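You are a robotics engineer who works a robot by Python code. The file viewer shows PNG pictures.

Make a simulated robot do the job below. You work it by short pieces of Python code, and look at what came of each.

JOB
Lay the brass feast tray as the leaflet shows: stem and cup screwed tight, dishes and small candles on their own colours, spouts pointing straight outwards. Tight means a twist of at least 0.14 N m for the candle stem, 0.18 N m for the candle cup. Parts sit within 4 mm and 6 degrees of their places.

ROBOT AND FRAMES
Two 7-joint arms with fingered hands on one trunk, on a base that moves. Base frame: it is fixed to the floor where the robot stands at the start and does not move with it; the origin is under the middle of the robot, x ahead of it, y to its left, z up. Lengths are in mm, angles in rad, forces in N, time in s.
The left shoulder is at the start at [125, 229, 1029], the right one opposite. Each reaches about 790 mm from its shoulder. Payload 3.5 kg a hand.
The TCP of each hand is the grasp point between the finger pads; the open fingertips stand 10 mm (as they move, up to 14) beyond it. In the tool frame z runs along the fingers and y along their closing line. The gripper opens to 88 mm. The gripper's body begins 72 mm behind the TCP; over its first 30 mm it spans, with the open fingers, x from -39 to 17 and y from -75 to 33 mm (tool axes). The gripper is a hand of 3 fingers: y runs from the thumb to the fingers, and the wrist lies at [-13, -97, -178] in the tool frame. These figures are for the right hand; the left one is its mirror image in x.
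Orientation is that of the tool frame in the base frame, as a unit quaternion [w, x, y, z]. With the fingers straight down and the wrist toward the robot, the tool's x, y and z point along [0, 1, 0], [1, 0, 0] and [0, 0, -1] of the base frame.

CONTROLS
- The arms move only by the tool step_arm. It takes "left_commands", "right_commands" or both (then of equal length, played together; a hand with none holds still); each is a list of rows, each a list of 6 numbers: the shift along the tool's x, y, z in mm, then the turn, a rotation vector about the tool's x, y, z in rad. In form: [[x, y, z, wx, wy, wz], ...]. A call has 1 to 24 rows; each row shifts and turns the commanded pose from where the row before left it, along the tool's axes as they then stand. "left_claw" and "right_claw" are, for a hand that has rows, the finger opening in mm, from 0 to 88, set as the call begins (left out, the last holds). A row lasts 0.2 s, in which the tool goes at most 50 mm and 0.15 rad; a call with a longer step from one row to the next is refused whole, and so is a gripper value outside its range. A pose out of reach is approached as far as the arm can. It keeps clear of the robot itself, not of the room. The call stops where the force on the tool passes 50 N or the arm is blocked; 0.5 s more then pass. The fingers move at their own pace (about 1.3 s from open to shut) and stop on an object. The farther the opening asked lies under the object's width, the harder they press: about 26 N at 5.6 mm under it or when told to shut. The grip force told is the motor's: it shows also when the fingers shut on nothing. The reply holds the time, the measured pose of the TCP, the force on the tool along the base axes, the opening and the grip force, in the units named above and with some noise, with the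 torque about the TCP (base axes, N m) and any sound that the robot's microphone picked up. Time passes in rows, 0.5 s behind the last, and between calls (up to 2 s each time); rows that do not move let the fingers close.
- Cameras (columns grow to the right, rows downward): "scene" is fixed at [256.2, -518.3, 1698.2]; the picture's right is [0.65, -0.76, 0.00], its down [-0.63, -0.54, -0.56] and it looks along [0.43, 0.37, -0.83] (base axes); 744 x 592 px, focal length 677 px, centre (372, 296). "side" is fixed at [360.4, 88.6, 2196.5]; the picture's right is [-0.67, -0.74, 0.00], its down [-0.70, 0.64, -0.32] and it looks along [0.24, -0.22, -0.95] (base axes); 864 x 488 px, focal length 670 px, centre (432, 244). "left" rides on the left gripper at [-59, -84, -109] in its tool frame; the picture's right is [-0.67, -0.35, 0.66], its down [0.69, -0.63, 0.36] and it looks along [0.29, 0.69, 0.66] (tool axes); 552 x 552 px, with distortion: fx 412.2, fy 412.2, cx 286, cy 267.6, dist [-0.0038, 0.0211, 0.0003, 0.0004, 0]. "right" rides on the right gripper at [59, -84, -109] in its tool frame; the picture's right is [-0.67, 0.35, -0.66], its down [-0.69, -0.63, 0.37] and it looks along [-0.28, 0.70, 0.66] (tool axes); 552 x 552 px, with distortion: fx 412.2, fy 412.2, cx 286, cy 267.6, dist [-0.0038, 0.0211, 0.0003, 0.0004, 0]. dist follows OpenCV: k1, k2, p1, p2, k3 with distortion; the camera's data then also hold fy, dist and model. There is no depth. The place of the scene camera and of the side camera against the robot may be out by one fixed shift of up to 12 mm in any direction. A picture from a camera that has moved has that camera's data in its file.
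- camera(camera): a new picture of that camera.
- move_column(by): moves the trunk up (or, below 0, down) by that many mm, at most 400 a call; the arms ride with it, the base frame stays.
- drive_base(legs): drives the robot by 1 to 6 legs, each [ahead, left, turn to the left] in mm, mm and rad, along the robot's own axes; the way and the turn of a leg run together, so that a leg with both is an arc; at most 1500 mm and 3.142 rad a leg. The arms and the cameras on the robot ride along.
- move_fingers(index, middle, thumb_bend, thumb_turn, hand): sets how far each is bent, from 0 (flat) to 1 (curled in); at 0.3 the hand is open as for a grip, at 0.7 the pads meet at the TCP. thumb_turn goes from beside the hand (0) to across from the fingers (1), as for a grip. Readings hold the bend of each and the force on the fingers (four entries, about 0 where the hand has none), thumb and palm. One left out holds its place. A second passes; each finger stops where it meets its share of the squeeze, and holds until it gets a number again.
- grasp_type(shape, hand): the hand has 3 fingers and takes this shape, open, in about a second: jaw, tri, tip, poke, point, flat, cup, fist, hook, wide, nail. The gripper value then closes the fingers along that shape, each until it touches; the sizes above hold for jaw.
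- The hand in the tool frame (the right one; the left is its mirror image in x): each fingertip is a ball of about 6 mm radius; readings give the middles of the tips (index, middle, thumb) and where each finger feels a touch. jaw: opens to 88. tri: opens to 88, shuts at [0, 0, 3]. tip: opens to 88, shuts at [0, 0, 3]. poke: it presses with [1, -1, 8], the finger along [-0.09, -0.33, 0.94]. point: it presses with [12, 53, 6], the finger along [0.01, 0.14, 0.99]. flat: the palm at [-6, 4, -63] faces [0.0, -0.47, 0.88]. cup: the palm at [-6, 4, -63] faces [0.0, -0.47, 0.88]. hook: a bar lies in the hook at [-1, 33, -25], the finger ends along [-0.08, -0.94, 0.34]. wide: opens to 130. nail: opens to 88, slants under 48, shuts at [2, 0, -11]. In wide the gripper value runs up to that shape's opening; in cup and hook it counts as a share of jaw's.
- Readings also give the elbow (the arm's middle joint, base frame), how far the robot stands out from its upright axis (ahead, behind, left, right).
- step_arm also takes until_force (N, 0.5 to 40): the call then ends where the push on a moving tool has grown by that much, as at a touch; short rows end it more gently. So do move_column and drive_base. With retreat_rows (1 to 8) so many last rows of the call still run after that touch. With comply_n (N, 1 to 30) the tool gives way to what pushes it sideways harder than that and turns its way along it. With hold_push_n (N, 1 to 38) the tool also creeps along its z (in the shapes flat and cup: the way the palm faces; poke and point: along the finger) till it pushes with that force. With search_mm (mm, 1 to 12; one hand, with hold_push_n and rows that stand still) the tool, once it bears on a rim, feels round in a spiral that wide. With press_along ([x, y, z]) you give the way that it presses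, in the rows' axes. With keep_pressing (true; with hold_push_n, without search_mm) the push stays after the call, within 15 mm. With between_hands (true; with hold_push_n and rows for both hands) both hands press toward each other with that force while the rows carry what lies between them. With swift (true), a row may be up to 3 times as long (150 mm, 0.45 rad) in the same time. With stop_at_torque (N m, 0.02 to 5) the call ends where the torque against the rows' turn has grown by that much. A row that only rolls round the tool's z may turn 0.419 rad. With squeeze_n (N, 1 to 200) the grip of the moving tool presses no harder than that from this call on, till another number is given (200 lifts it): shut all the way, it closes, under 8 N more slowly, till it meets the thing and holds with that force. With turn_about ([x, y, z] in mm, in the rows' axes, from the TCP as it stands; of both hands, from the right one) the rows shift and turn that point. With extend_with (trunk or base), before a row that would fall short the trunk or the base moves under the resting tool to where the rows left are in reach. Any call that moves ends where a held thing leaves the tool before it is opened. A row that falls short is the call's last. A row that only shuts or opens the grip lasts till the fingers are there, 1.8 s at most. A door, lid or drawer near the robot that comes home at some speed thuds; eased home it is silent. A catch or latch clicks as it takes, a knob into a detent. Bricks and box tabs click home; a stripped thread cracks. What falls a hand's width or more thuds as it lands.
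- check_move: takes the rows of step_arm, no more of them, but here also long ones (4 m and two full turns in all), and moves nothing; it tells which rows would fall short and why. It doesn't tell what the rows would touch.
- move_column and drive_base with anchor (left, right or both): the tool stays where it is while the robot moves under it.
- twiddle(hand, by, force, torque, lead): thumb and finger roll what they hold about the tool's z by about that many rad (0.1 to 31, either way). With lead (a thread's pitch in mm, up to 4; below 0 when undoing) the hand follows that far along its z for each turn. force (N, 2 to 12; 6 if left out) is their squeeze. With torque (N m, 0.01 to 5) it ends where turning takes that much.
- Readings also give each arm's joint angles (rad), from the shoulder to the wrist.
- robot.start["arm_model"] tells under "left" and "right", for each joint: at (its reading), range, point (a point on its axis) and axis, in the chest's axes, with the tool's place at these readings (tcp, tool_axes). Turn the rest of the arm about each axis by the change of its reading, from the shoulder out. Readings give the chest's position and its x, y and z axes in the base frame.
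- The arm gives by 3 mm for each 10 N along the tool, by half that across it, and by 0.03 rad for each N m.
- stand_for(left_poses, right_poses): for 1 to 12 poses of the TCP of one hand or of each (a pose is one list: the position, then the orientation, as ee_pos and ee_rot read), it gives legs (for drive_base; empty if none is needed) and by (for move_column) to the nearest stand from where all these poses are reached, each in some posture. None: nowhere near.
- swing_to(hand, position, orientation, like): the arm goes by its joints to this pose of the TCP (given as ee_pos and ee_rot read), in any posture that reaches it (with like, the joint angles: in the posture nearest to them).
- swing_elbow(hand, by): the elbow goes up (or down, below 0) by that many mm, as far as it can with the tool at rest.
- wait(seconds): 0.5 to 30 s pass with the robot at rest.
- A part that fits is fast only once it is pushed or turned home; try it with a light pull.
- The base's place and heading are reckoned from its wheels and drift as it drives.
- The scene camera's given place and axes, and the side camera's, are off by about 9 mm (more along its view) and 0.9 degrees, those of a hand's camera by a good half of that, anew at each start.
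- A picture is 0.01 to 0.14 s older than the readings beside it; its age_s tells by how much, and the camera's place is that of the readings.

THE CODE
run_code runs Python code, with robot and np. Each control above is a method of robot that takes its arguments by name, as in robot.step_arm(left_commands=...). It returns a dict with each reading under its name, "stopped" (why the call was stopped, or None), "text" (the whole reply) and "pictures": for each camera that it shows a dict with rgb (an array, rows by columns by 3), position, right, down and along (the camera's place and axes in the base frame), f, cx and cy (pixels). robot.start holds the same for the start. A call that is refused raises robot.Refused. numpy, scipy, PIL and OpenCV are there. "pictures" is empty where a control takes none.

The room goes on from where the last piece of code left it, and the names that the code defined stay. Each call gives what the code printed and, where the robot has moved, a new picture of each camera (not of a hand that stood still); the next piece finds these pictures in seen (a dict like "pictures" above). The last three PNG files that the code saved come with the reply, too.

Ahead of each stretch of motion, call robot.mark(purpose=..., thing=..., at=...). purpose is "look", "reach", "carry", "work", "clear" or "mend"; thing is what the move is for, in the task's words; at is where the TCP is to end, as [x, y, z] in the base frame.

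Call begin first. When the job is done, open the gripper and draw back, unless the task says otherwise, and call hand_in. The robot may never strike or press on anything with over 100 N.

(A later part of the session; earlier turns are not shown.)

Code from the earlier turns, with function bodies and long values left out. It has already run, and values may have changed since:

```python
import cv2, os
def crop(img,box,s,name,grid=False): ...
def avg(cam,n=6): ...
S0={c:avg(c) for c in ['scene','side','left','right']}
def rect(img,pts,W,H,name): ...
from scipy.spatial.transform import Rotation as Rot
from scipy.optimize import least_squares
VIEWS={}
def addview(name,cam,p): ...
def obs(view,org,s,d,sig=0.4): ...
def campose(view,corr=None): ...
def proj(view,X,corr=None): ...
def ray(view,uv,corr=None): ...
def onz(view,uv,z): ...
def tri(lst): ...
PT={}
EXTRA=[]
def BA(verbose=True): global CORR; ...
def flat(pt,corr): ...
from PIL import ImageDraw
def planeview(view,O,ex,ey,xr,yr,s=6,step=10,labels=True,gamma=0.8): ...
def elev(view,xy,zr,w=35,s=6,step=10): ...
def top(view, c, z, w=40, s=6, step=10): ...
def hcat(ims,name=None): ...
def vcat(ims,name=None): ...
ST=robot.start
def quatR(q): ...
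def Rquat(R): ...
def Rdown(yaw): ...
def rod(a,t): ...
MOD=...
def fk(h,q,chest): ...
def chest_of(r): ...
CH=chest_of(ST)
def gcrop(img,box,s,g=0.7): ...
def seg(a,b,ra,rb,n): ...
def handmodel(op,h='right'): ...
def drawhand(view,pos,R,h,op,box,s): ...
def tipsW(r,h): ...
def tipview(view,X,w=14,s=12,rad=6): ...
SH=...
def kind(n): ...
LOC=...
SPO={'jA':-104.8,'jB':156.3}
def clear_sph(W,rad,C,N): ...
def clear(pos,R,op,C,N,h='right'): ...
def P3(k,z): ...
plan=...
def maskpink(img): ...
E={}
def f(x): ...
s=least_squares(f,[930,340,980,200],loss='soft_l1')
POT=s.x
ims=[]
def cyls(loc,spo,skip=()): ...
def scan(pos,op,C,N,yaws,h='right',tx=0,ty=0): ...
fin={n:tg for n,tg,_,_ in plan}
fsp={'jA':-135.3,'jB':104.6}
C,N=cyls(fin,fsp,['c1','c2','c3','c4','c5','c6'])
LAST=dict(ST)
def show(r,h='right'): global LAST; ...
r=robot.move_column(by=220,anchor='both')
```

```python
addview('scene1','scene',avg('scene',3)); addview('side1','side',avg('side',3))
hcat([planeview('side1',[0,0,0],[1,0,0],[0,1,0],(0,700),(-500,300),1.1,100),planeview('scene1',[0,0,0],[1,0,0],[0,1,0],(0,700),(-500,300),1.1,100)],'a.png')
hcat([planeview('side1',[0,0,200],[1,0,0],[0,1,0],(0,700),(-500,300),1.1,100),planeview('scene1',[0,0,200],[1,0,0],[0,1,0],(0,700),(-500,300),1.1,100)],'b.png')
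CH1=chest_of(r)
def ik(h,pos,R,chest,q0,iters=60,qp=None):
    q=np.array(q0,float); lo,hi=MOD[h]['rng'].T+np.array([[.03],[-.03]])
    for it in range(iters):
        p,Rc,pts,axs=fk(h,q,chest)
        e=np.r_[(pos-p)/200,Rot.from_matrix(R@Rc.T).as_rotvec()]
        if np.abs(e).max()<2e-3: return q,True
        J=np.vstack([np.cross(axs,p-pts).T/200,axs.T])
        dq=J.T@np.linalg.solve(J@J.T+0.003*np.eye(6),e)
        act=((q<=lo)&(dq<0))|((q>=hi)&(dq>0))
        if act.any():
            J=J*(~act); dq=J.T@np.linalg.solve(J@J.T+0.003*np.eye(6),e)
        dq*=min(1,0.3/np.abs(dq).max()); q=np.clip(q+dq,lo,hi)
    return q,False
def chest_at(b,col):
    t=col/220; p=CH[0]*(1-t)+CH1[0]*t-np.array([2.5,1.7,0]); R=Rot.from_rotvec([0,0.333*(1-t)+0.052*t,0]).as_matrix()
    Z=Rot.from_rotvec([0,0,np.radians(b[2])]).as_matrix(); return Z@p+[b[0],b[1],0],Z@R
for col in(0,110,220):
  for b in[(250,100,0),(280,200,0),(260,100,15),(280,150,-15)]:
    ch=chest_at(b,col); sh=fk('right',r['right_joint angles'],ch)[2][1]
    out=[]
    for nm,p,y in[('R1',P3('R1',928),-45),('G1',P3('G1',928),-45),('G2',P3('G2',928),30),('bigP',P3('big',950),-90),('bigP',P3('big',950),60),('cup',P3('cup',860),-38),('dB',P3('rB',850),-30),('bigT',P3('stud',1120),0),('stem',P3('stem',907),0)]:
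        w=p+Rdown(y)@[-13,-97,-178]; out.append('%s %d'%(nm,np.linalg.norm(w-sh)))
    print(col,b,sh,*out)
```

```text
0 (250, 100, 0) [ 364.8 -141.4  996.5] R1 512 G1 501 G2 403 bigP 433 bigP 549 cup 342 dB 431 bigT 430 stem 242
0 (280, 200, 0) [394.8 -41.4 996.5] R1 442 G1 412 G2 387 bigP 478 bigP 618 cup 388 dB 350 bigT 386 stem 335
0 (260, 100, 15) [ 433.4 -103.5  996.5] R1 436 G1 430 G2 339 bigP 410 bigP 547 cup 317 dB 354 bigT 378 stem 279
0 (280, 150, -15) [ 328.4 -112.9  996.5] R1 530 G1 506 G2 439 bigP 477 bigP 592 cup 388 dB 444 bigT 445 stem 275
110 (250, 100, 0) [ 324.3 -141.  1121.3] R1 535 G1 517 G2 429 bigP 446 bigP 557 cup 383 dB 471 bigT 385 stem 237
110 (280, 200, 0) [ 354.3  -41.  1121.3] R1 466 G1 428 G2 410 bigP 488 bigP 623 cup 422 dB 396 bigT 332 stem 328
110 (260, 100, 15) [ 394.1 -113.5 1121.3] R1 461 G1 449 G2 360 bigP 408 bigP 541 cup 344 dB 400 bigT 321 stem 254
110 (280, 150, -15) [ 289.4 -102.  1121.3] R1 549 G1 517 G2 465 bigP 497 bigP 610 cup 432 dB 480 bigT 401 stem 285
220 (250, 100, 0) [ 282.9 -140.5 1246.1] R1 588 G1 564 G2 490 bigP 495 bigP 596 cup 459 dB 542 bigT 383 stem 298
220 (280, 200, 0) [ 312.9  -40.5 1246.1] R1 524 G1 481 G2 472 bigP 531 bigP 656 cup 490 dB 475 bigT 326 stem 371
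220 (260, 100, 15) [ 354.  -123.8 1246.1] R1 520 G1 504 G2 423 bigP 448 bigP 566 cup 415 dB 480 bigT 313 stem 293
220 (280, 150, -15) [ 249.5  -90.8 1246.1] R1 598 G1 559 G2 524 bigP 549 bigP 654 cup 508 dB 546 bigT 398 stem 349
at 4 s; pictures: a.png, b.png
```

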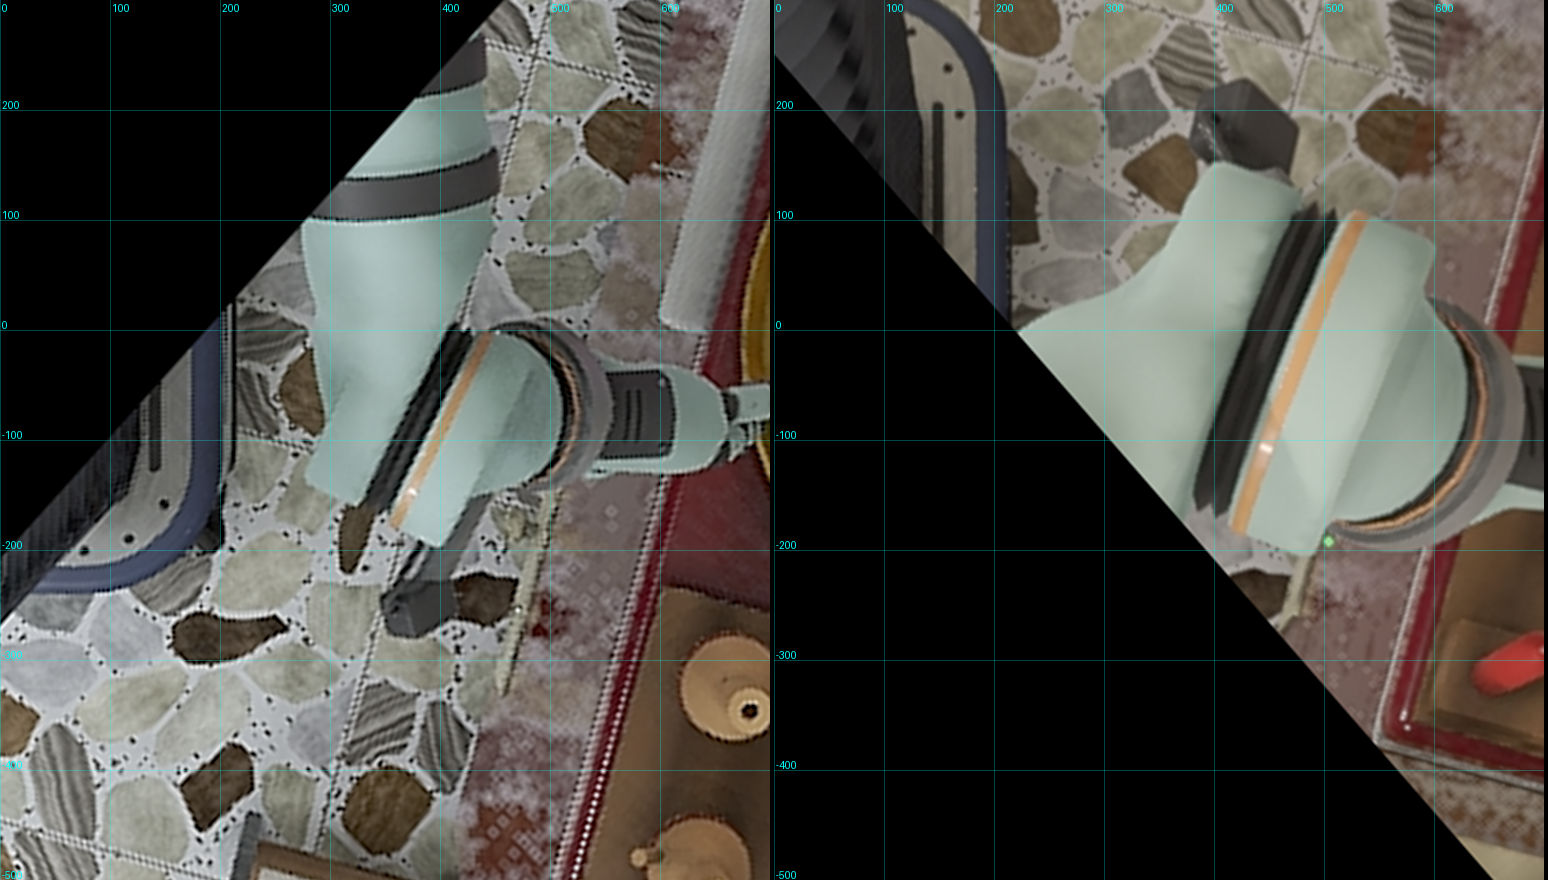

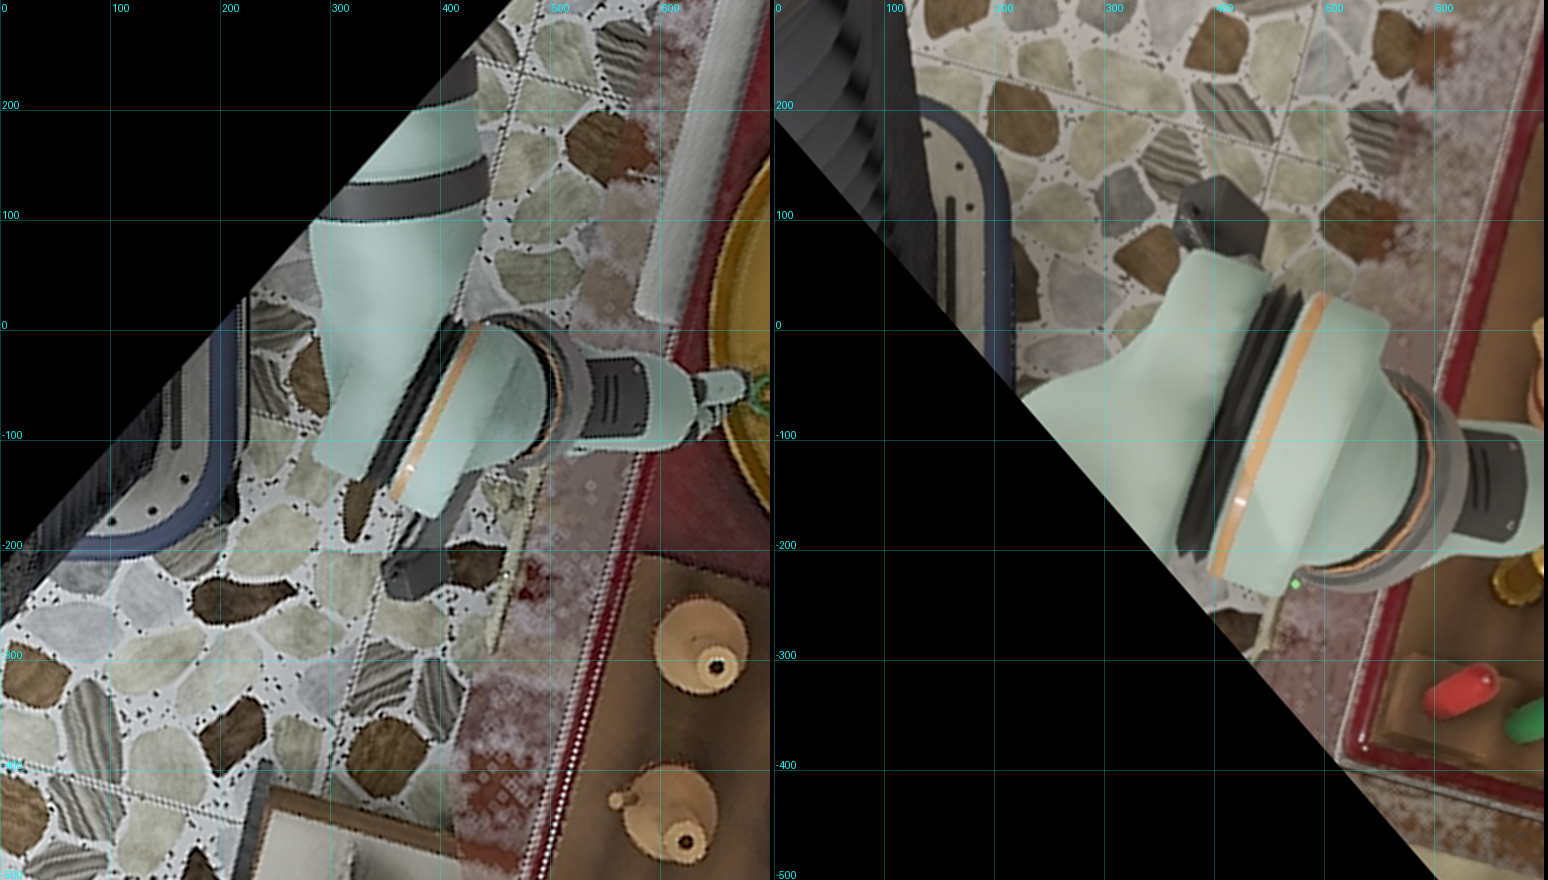

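```python
def avg(cam,n=5):
    ps=[robot.camera(camera=cam)['pictures'][cam] for i in range(n)]
    p=dict(ps[-1]); p['rgb']=np.mean([q['rgb'].astype(np.float32) for q in ps],0)
    for k in('position','right','down','along'): p[k]=np.mean([q[k] for q in ps],0)
    p['sd']=np.std([q['position'] for q in ps],0)
    return p
def pose(h='right',r=None):
    r=r or LAST; return np.array(r[h+'_ee_pos'],float),quatR(r[h+'_ee_rot'])
def yaw_of(R): return np.degrees(np.arctan2(R[1,1],R[0,1]))
def mkpath(p0,R0,wps,vmax=42,wmax=0.13,acc=13,blend=35,vend=3):
    # wps: list of (pos,R or None). corners are rounded; returns poses for each row
    Pp=[np.array(p0,float)]+[np.array(w[0],float) for w in wps]; Rs=[R0]
    for w in wps: Rs.append(Rs[-1] if w[1] is None else w[1])
    K=vmax/wmax
    rv=[np.zeros(3)]
    for i in range(1,len(Rs)): rv.append(Rot.from_matrix(Rs[i]@R0.T).as_rotvec())
    Q=[np.r_[p,K*v] for p,v in zip(Pp,rv)]
    nrm=lambda d:np.maximum(np.linalg.norm(d[...,:3],axis=-1),np.linalg.norm(d[...,3:],axis=-1))
    pts=[Q[0]]
    for i in range(1,len(Q)-1):
        a=Q[i-1]-Q[i];b=Q[i+1]-Q[i]; bl=wps[i-1][2] if len(wps[i-1])>2 else blend
        ta=min(bl/max(nrm(a),1e-6),0.5 if i>1 else .9); tb=min(bl/max(nrm(b),1e-6),0.5 if i<len(Q)-2 else .9)
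        A=Q[i]+a*ta;B=Q[i]+b*tb
        for t in np.linspace(0,1,12): pts.append((1-t)**2*A+2*t*(1-t)*Q[i]+t*t*B)
    pts.append(Q[-1]); pts=np.array(pts); s=np.r_[0,np.cumsum(nrm(np.diff(pts,axis=0)))]; Ltot=s[-1]
    n=1
    while True:
        k=np.arange(n); v=np.minimum(vmax,np.minimum(acc*(k+0.6),vend+acc*0.8*(n-1-k)))
        if v.sum()>=Ltot: break
        n+=1
    ss=np.cumsum(v)*Ltot/v.sum()
    out=[]
    for x in ss:
        q=np.array([np.interp(x,s,pts[:,j]) for j in range(6)]); out.append((q[:3],Rot.from_rotvec(q[3:]/K).as_matrix()@R0))
    return out
def torows(p0,R0,ps):
    rows=[]
    for p,R in ps:
        rows.append([float(x) for x in np.r_[R0.T@(p-p0),Rot.from_matrix(R0.T@R).as_rotvec()]]); p0,R0=p,R
    return rows
def brief(r,h='right'):
    LAST.update({k:v for k,v in r.items() if k!='pictures'})
    p,R=pose(h); tl=np.degrees(np.arcsin(R[:2,2]))
    print(h,'t',r.get('time_s'),'pos',p,'yaw %.1f'%yaw_of(R),'tilt',tl,'F',r[h+'_ft_force'],'T',r[h+'_wrist_torque'],'open',r[h+'_opening'],'grip',r[h+'_gripper_force'],'stopped:',r['stopped'])
    print('   tips',r[h+'_fingertips'],'ff',r[h+'_finger forces'],'q',r[h+'_joint angles'],'elbow',r[h+'_elbow'],'chest',r['chest position'])
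    keys=('time_s','left_','right_','trunk travel','robot x','stands out','chest ')
    for l in r['text'].split('\n'):
        if not l.startswith(keys) or 'touch' in l or 'mean' in l: print('   >',l)
def go(wps,h='right',claw=None,tail=0,path={},**kw):
    p0,R0=pose(h); rows=torows(p0,R0,mkpath(p0,R0,wps,**path))+[[0.]*6]*tail
    if claw is not None: kw[h+'_claw']=claw
    while rows:
        r=robot.step_arm(**{h+'_commands':rows[:24]},**kw); rows=rows[24:]
        if r['stopped']: break
    brief(r,h); return r
robot.mark(purpose="reach",thing="candle stem",at=[491,-352,913])
r=robot.grasp_type(shape='tip',hand='right'); brief(r)
r=go([([491.5,-352.3,975],Rdown(10))],claw=50)
p=avg('right'); print(p['sd']); addview('r1','right',p); addview('scene2','scene',avg('scene',3)); addview('side2','side',avg('side',3))
gcrop(p['rgb'],(0,0,552,552),2.5,0.8).save('a.png')
```

```text
right t 4.9 pos [ 402.5 -381.2 1080.6] yaw 0.1 tilt [-0.1  0.1] F [0.3, 0.5, 0.2] T [0.03, -0.01, -0.04] open 86.0 grip 0.1 stopped: None
   tips [[0.2, 48.8, 2.4], [-7.1, -3.2, -34.9], [0.0, -50.5, 1.3]] ff [0.1, 0.0, 0.0, 0.0, 0.0, 0.0] q [0.62, 1.918, -0.707, 2.239, 1.496, -0.904, 1.122] elbow [62.3, -524.0, 1343.9] chest [-12.5, -0.7, 1244.3]
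right t 7.6 pos [ 488.7 -350.2  978.2] yaw 10.0 tilt [ 0.3 -0.2] F [-0.5, -0.6, -0.5] T [0.04, 0.01, -0.01] open 47.7 grip 0.1 stopped: None
   tips [[0.3, 31.5, 2.8], [-7.2, -3.0, -38.7], [-0.8, -31.2, 2.2]] ff [0.0, 0.1, 0.0, 0.0, 0.1, 0.0] q [0.667, 1.396, -0.801, 1.887, 1.302, -0.972, 0.876] elbow [148.2, -518.1, 1210.8] chest [-11.1, -1.2, 1244.2]
   > right joints allow a turn about the tool's z of: [1.396, -2.443]
[0. 0. 0.]
at 8 s; pictures: scene, right, side, a.png
```

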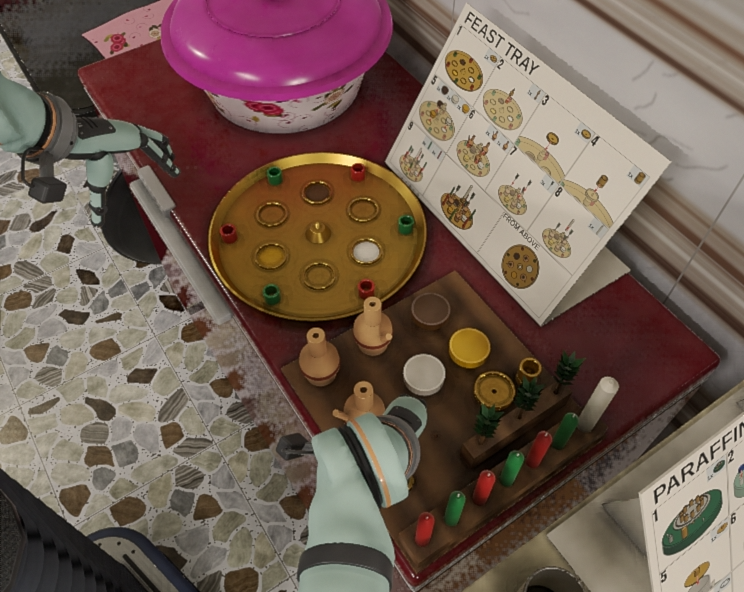

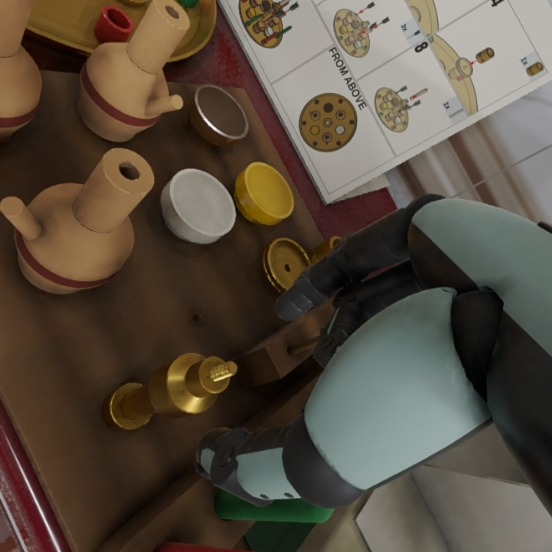

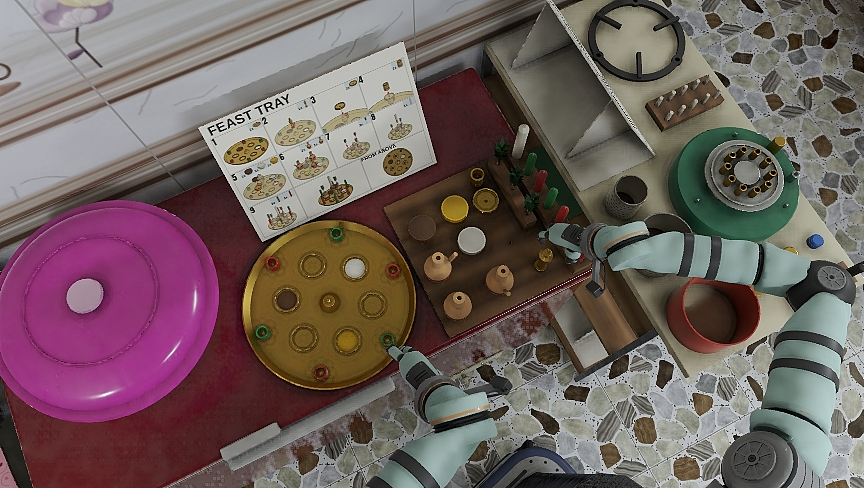

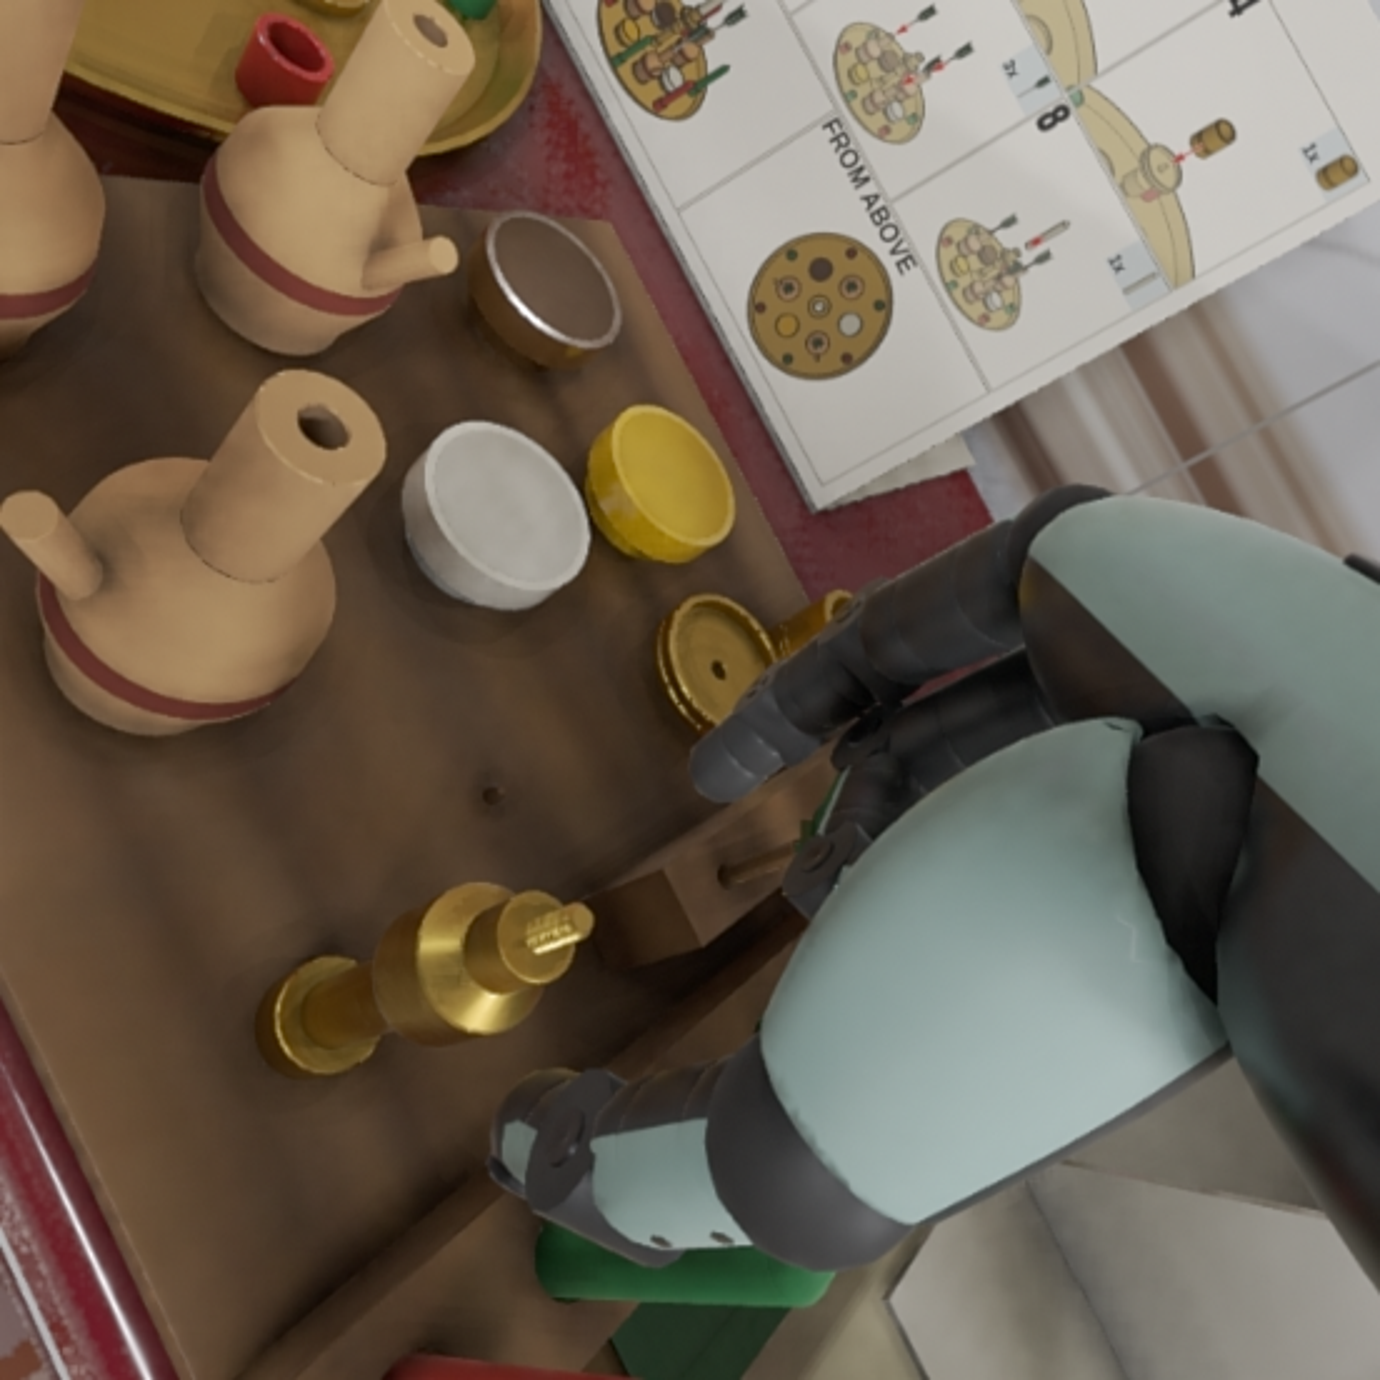

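```python
def cam_in_tool(h):
    p=ST['pictures'][h]; tp,tR=pose(h,ST); return tR.T@(p['position']-tp), tR.T@np.array([p['right'],p['down'],p['along']]).T
CIT={h:cam_in_tool(h) for h in('left','right')}; print(CIT['right'][0])
def tool_from_pic(p,h='right'):
    Rc=np.array([p['right'],p['down'],p['along']]).T if 'right' in p else p['R']; pc=p['position'] if 'position' in p else p['pos']
    R=Rot.from_matrix(Rc@CIT[h][1].T).as_matrix(); return pc-R@CIT[h][0],R
print(tool_from_pic(r['pictures']['right'])[0] if r['pictures'] else None, tool_from_pic(p)[0], tool_from_pic(seen['right'])[0])
for i in range(3):
    q=robot.camera(camera='right'); print(q['text'],q['taken'],q['pictures']['right']['position'],q['pictures']['right']['rgb'][100,100])
print(r['text'])
obs('r1',(0,0),2.5,dict(jA=(430,30),jB=(323,427),spA=(442,256),spB=(26,515),dB=(553,281),dY=(673,476),dW=(507,505),pan=(718,669),stem=(578,921),s1=(732,877),bc1=(610,221),R2=(293,47),knot=(492,796),lBR=(815,512)),0.6)
s=BA()
for k in['stem','jA','jB','pan','dW','stud','bc1']: print(k,PT[k])
hcat([elev('r1',PT['stem'],(805,965),30),top('r1',PT['stem'],935.3,25,10,5),top('right0',PT['stem'],935.3,25,10,5)],'a.png')
```

```text
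[  60.   -83.8 -108.4]
None [ 488.9 -351.2  978.8] [ 488.9 -351.2  978.8]
taken  [ 395.8 -306.3 1086.8] [74 33 27]
taken  [ 395.8 -306.3 1086.8] [76 34 28]
taken  [ 395.8 -306.3 1086.8] [79 35 29]
time_s: 7.6
left_ee_pos: [466.7, 11.1, 1155.7]
left_ee_rot: [-0.002, 0.707, 0.707, 0.0]
left_ft_force: [0.6, 0.4, -0.6]
left_wrist_torque: [0.01, 0.0, -0.01]
left_opening: 87.7
left_gripper_force: 0.0
left_shape: jaw
left_bend: [0.3, 0.3, 0.3, 0.97]
left_finger forces: [0.0, 0.0, 0.1, 0.0, 0.1, 0.0]
left_fingertips: [[-5.2, 48.5, 2.0], [8.7, 49.5, 3.4], [-0.6, -49.1, 0.3]]
left_joint angles: [1.958, 0.757, -1.539, 1.899, 1.752, -1.587, 2.103]
left_elbow: [313.5, 303.8, 1388.7]
right_ee_pos: [488.7, -350.2, 978.2]
right_ee_rot: [0.003, 0.643, 0.766, 0.0]
right_ft_force: [-0.5, -0.6, -0.5]
right_wrist_torque: [0.04, 0.01, -0.01]
right_opening: 47.7
right_gripper_force: 0.1
right_shape: tip
right_bend: [0.47, 0.93, 0.5, 1.0]
right_finger forces: [0.0, 0.1, 0.0, 0.0, 0.1, 0.0]
right_fingertips: [[0.3, 31.5, 2.8], [-7.2, -3.0, -38.7], [-0.8, -31.2, 2.2]]
right_joint angles: [0.667, 1.396, -0.801, 1.887, 1.302, -0.972, 0.876]
right_elbow: [148.2, -518.1, 1210.8]
right joints allow a turn about the tool's z of: [1.396, -2.443]
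trunk travel left (down, up): [-320.0, 135.0]
robot x, y, heading: [2.5, 1.7, 0.004]
stands out: [535.0, 230.0, 361.0, 586.0]
chest position: [-11.1, -1.2, 1244.2]
chest axes: [[0.9986, 0.0001, -0.0523], [0.0, 1.0, 0.0012], [0.0523, -0.0012, 0.9986]]
scene [-4.1  2.3 -8. ] [-0.12, -0.46, -0.27]
side [3.1 9.6 4.9] [-0.17, 0.28, -0.08]
left [-0.5 -1.1  5.1] [0.52, 0.1, -0.13]
right [ 3.4 -2.9  1. ] [0.2, 0.49, 0.38]
rms 0.5773410865139968
  big side0 stem [ 0.3 -1.1]
  big r1 s1 [-1.6 -0.1]
stem [ 494.3 -352.9  949.1]
jA [ 630.5 -185.1  939.4]
jB [ 526.3 -260.6  939.5]
pan [ 677.4 -368.6  846.9]
dW [ 630.2 -280.5  861. ]
stud [731.9  23.7 857.8]
bc1 [ 817.2 -197.   834.6]
at 8 s; pictures: a.png
```

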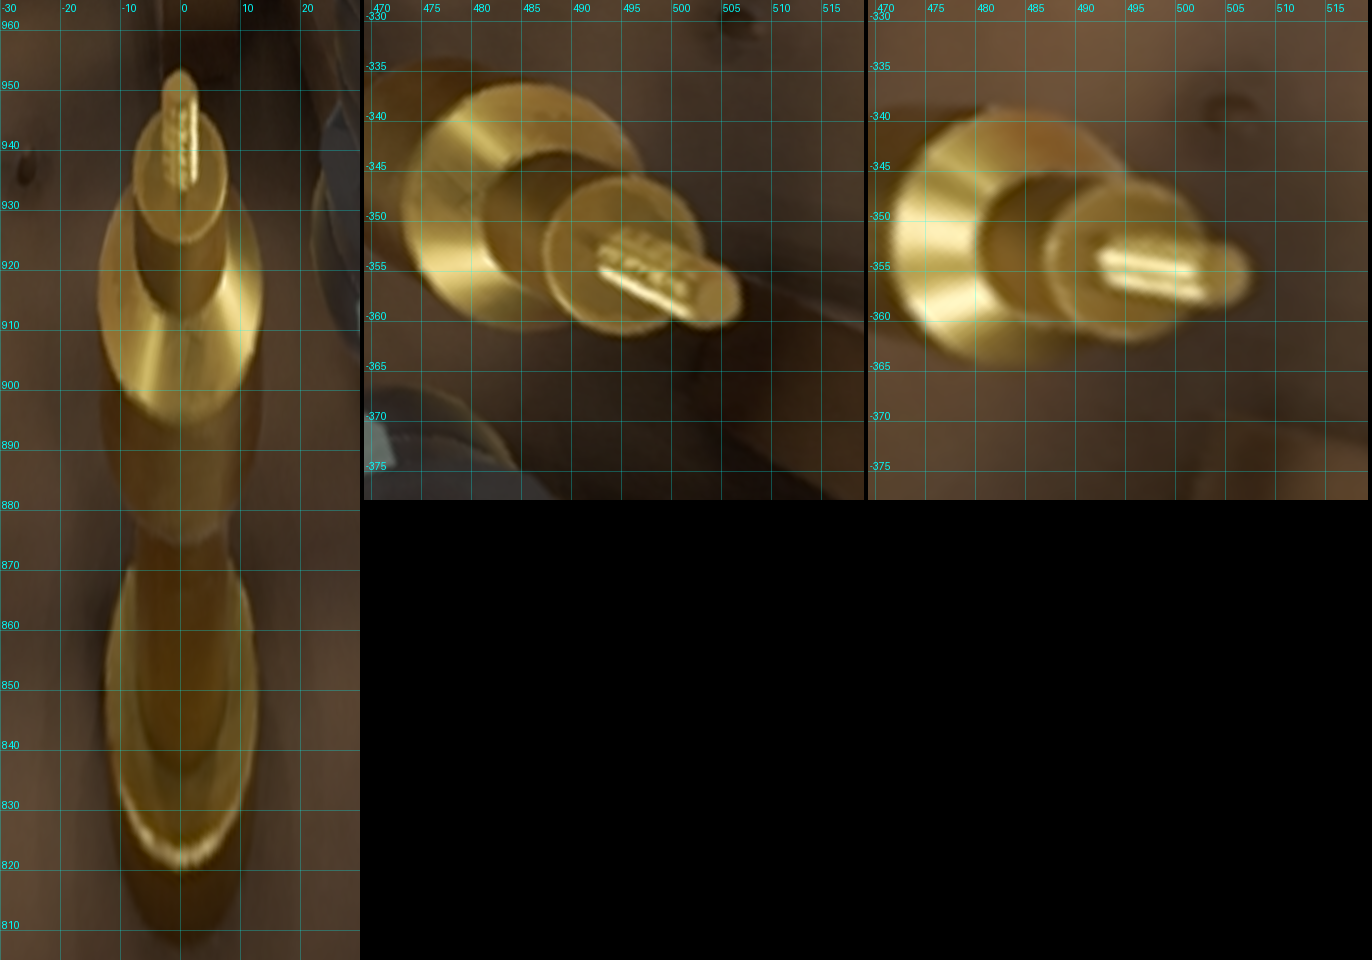

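```python
CITS={'left':[CIT['left']],'right':[CIT['right']]}
def addcit(h,r,p):
    tp,tR=pose0(h,r); CITS[h].append((tR.T@(p['position']-tp), tR.T@np.array([p['right'],p['down'],p['along']]).T))
    nom=np.array([59 if h=='right' else -59,-84,-109.]); n=len(CITS[h])
    CIT[h]=((np.sum([c[0] for c in CITS[h]],0)+4*nom)/(n+4),Rot.from_matrix([c[1] for c in CITS[h]]).mean().as_matrix())
def pose0(h='right',r=None):
    r=r or LAST; return np.array(r[h+'_ee_pos'],float),quatR(r[h+'_ee_rot'])
def pose(h='right',r=None):
    if r is not None: return pose0(h,r)
    return tool_from_pic(robot.camera(camera=h)['pictures'][h],h)
addcit('right',r,p); addcit('left',r,robot.camera(camera='left')['pictures']['left']); print(CIT['right'][0],CIT['left'][0])
pp,RR=pose(); print(pp,yaw_of(RR))
T=pp+np.array(r['right_fingertips'])@RR.T
hcat([tipview('r1',T[0],50,5),tipview('r1',T[2],50,5),tipview('side2',T[0],20,12)],'a.png')
a=S0['right']['rgb']; b=cv2.warpAffine(S0['left']['rgb'].astype(np.float32),np.float32([[-1,0,571],[0,1,0]]),(552,552))
hcat([gcrop(a,(140,170,552,552),2.2),gcrop(b,(140,170,552,552),2.2)],'b.png')
```

```text
[  59.1  -83.9 -108.9] [ -58.7  -83.9 -109.3]
[ 489.  -350.4  978.4] 9.937817185347754
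at 8 s; pictures: a.png, b.png
```

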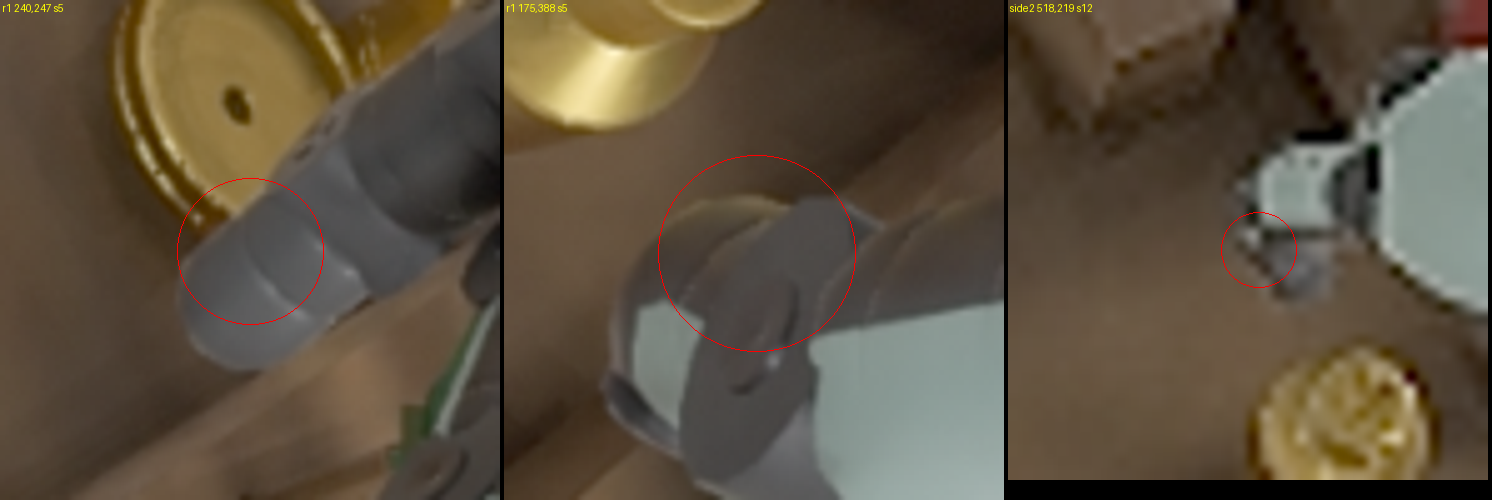

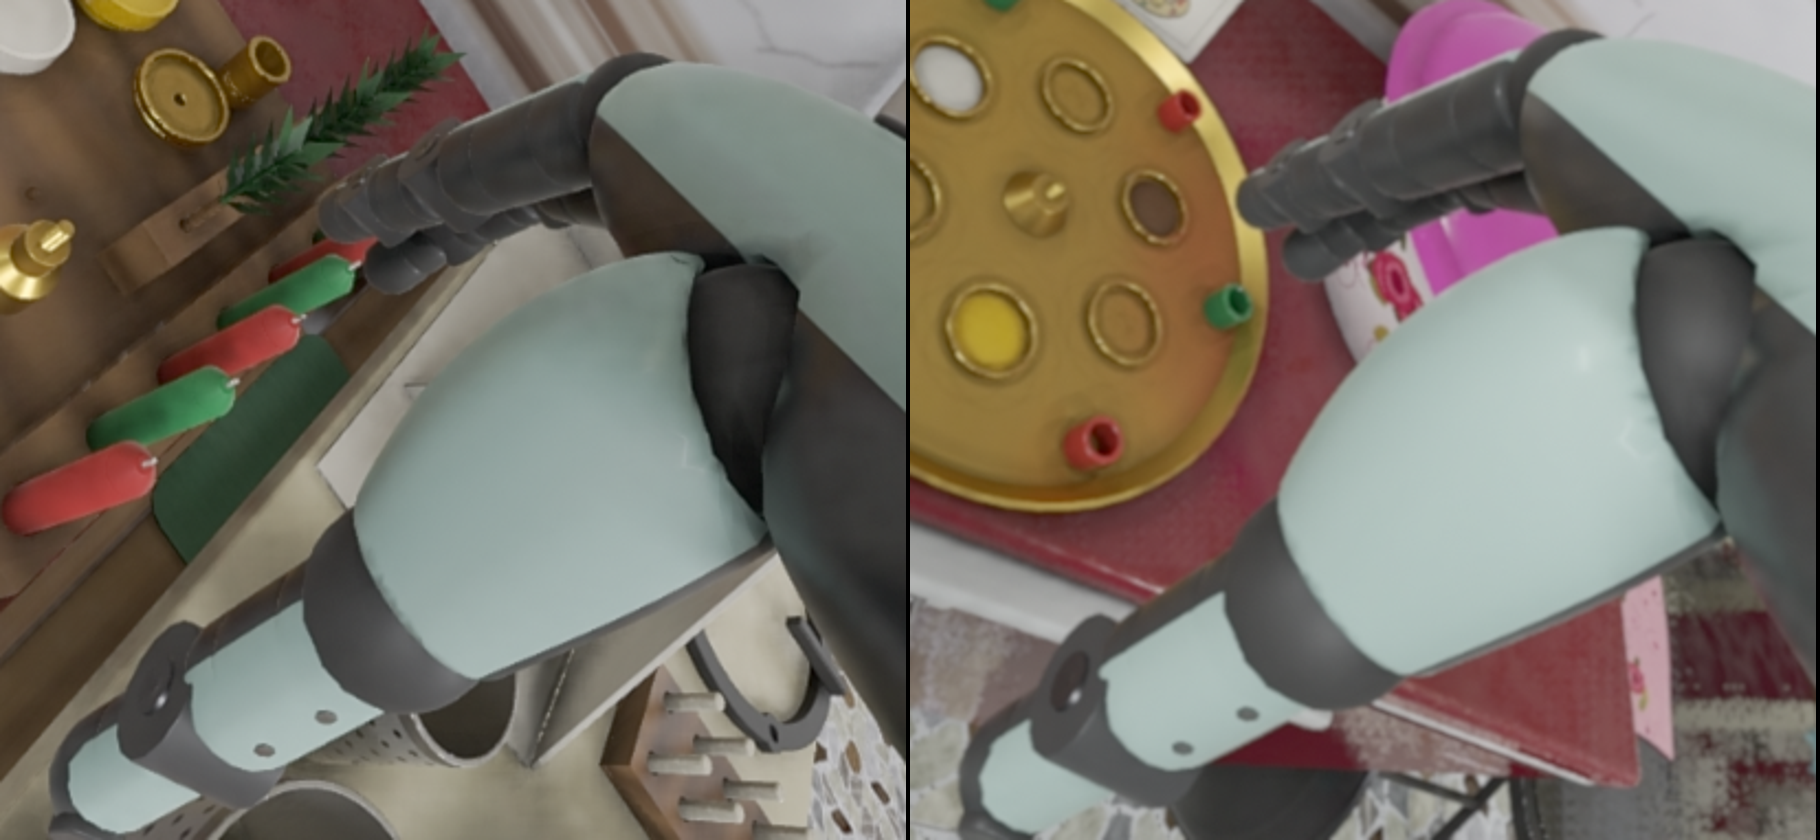

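```python
FIX=[]  # (view, X known in robot frame, uv, sigma)
def tipX(view,h,t):
    p,R=tool_from_pic(VIEWS[view],h); return p+R@np.array(t)
iR0=tipX('right0','right',ST['right_fingertips'][0]); tR0=tipX('right0','right',ST['right_fingertips'][2])
iL0=tipX('left0','left',ST['left_fingertips'][0]); tL0=tipX('left0','left',ST['left_fingertips'][2]); iR1=tipX('r1','right',r['right_fingertips'][0])
FIX+=[('r1',iR1,(289,307.4),2.5),('right0',iR0,(298,266.8),2.5),('left0',iL0,(270.5,261.2),2.5),('side2',iR1,(542.5,241.9),.7),('side0',iR0,(591,238.3),.8),('side0',tR0,(635.6,277.3),1.2),('scene0',iL0,(175.4,172),1.),('scene0',tL0,(99.3,220.6),1.5)]
def fixres(pt,corr): return [(proj(v,X,corr)-uv)/sg for v,X,uv,sg in FIX]
EXTRA.append(fixres)
s=BA()
print(np.array([proj(v,X)-uv for v,X,uv,sg in FIX]).T)
for k in['stem','jA','jB','pan','dW','stud','bc1']: print(k,PT[k])
```

```text
scene [ 0.6 -0.8 -7.8] [-0.08, -0.65, -0.42]
side [1.7 5.6 1.4] [-0.27, 0.1, -0.28]
left [-2.4 -2.   8.1] [0.36, -0.08, -0.23]
right [ 4.7 -5.2  5.1] [0.42, 0.25, 0.36]
rms 0.6104246290251553
  big side0 stem [ 0.4 -1.1]
  big r1 s1 [-1.7 -0.2]
[[-0.2 -0.8  0.4 -1.   0.3 -0.7 -0.7  0.8]
 [-2.2  4.  -0.3 -0.8 -0.1 -0.3  0.  -1.7]]
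stem [ 499.7 -351.9  946.9]
jA [ 635.8 -182.7  937.7]
jB [ 531.3 -259.   937.8]
pan [ 683.8 -366.7  844. ]
dW [ 635.9 -278.3  858.6]
stud [736.8  27.6 856. ]
bc1 [ 823.4 -193.6  832.3]
at 8 s; pictures: none, as the robot has not moved
```

```python
def intool(view,uv,h='right',axis=0,val=0.):
    tp,tR=tool_from_pic(VIEWS[view],h); p,d=ray(view,uv); p=tR.T@(p-tp); d=tR.T@d; return p+d*(val-p[axis])/d[axis]
for nm,uv in dict(pin=(820,852),low=(785,885),low2=(805,915),pip=(840,755),idx_pin=(765,680),idx_pin2=(850,615)).items(): print(nm,[intool('r1',np.array(uv)/2.5,val=v) for v in(5,-2,-8,-14)])
tp,tR=tool_from_pic(VIEWS['r1'])
hcat([planeview('r1',tp+tR@[-5,0,0],tR[:,1],-tR[:,2],(-60,70),(-30,80),7,10,gamma=0.5),gcrop(VIEWS['side2']['rgb'],(520,205,600,285),10)],'a.png')
```

```text
pin [array([  5. ,  -5.2, -36.9]), array([ -2. ,   4. , -27.2]), array([ -8. ,  12. , -18.9]), array([-14. ,  19.9, -10.6])]
low [array([  5. ,  -8.7, -32.9]), array([ -2. ,   0.2, -22.7]), array([ -8. ,   7.7, -13.9]), array([-14. ,  15.3,  -5.2])]
low2 [array([  5. , -14.2, -38.2]), array([ -2. ,  -6.2, -28.7]), array([ -8. ,   0.8, -20.5]), array([-14. ,   7.7, -12.3])]
pip [array([  5. ,  11.6, -34. ]), array([ -2. ,  23.1, -23.9]), array([ -8. ,  32.9, -15.3]), array([-14. ,  42.8,  -6.6])]
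idx_pin [array([ 5. , 41.7, -7.2]), array([-2. , 57.1,  6.4]), array([-8. , 70.4, 18.1]), array([-14. ,  83.6,  29.8])]
idx_pin2 [array([  5. ,  48.1, -23.4]), array([ -2. ,  64.4, -11.9]), array([-8. , 78.4, -2. ]), array([-14. ,  92.3,   7.9])]
at 8 s; pictures: a.png
```

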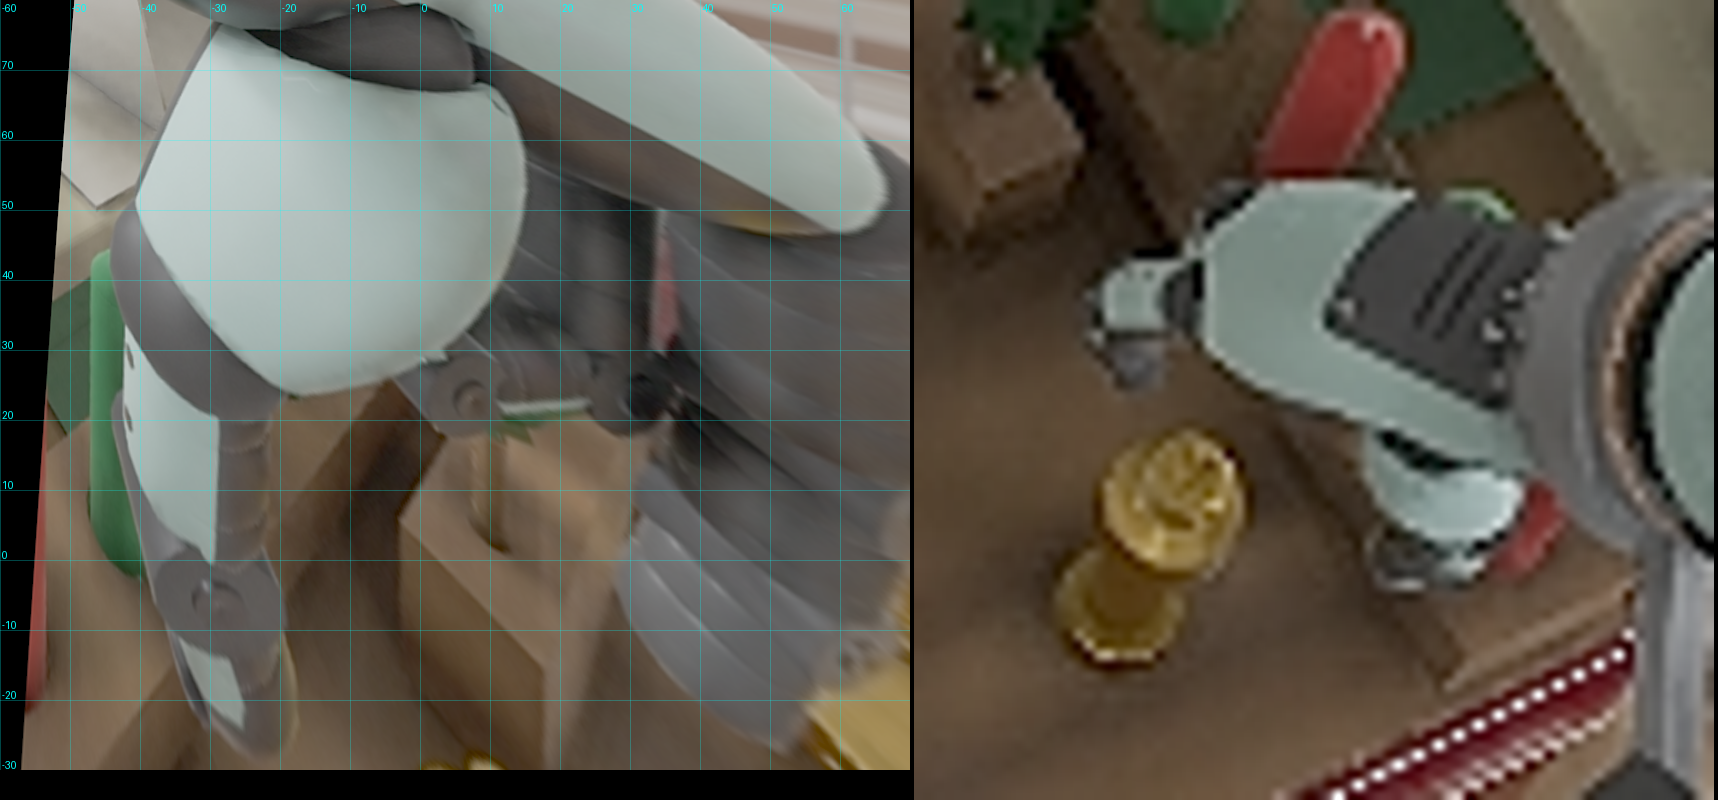

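```python
def brief(r,h='right',full=False):
    LAST.update({k:v for k,v in r.items() if k!='pictures'})
    pic=robot.camera(camera=h)['pictures'][h]; addcit(h,r,pic)
    p,R=tool_from_pic(pic,h); tl=np.degrees(np.arcsin(R[:2,2]))
    print(h,'t',r.get('time_s'),'pos',p,'yaw %.1f'%yaw_of(R),'tilt',tl,'F',r[h+'_ft_force'],'T',r[h+'_wrist_torque'],'open',r[h+'_opening'],'grip',r[h+'_gripper_force'],'stopped:',r['stopped'])
    print('   tips',r[h+'_fingertips'],'ff',r[h+'_finger forces'],'q',np.round(r[h+'_joint angles'],2).tolist(),'elbow',r[h+'_elbow'])
    known=('ee_pos','ee_rot','ft_force:','wrist_torque:','opening','gripper_force','shape','bend','finger forces','fingertips','joint angles','elbow')
    for l in r['text'].split('\n'):
        if l.startswith(('time_s','trunk travel','robot x','stands out','chest ')) or any(l.startswith(a+'_'+k) for a in('left','right') for k in known): continue
        print('   >',l)
r=go([([498.5,-352,958],Rdown(10),12),([498.5,-352,930.5],None)],claw=36,path=dict(vmax=16,acc=8,vend=2),tail=1)
addview('r2','right',avg('right'))
hcat([elev('r2',PT['stem'],(805,965),35),gcrop(VIEWS['r2']['rgb'],(120,250,380,510),3.6)],'a.png')
```

```text
right t 9.0 pos [ 499.4 -352.3  930.8] yaw 10.0 tilt [-0.3  0.3] F [-0.1, -0.5, -0.6] T [0.01, 0.04, -0.04] open 32.9 grip 0.0 stopped: None
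   tips [[0.0, 22.9, 3.7], [-8.0, -3.5, -39.1], [-0.4, -23.3, 3.2]] ff [0.1, 0.1, 0.0, 0.0, 0.1, 0.1] q [0.63, 1.29, -0.83, 1.77, 1.22, -0.9, 0.81] elbow [156.5, -509.5, 1179.1]
   > right joints allow a turn about the tool's z of: [1.571, -4.363]
at 9 s; pictures: scene, right, side, a.png
```

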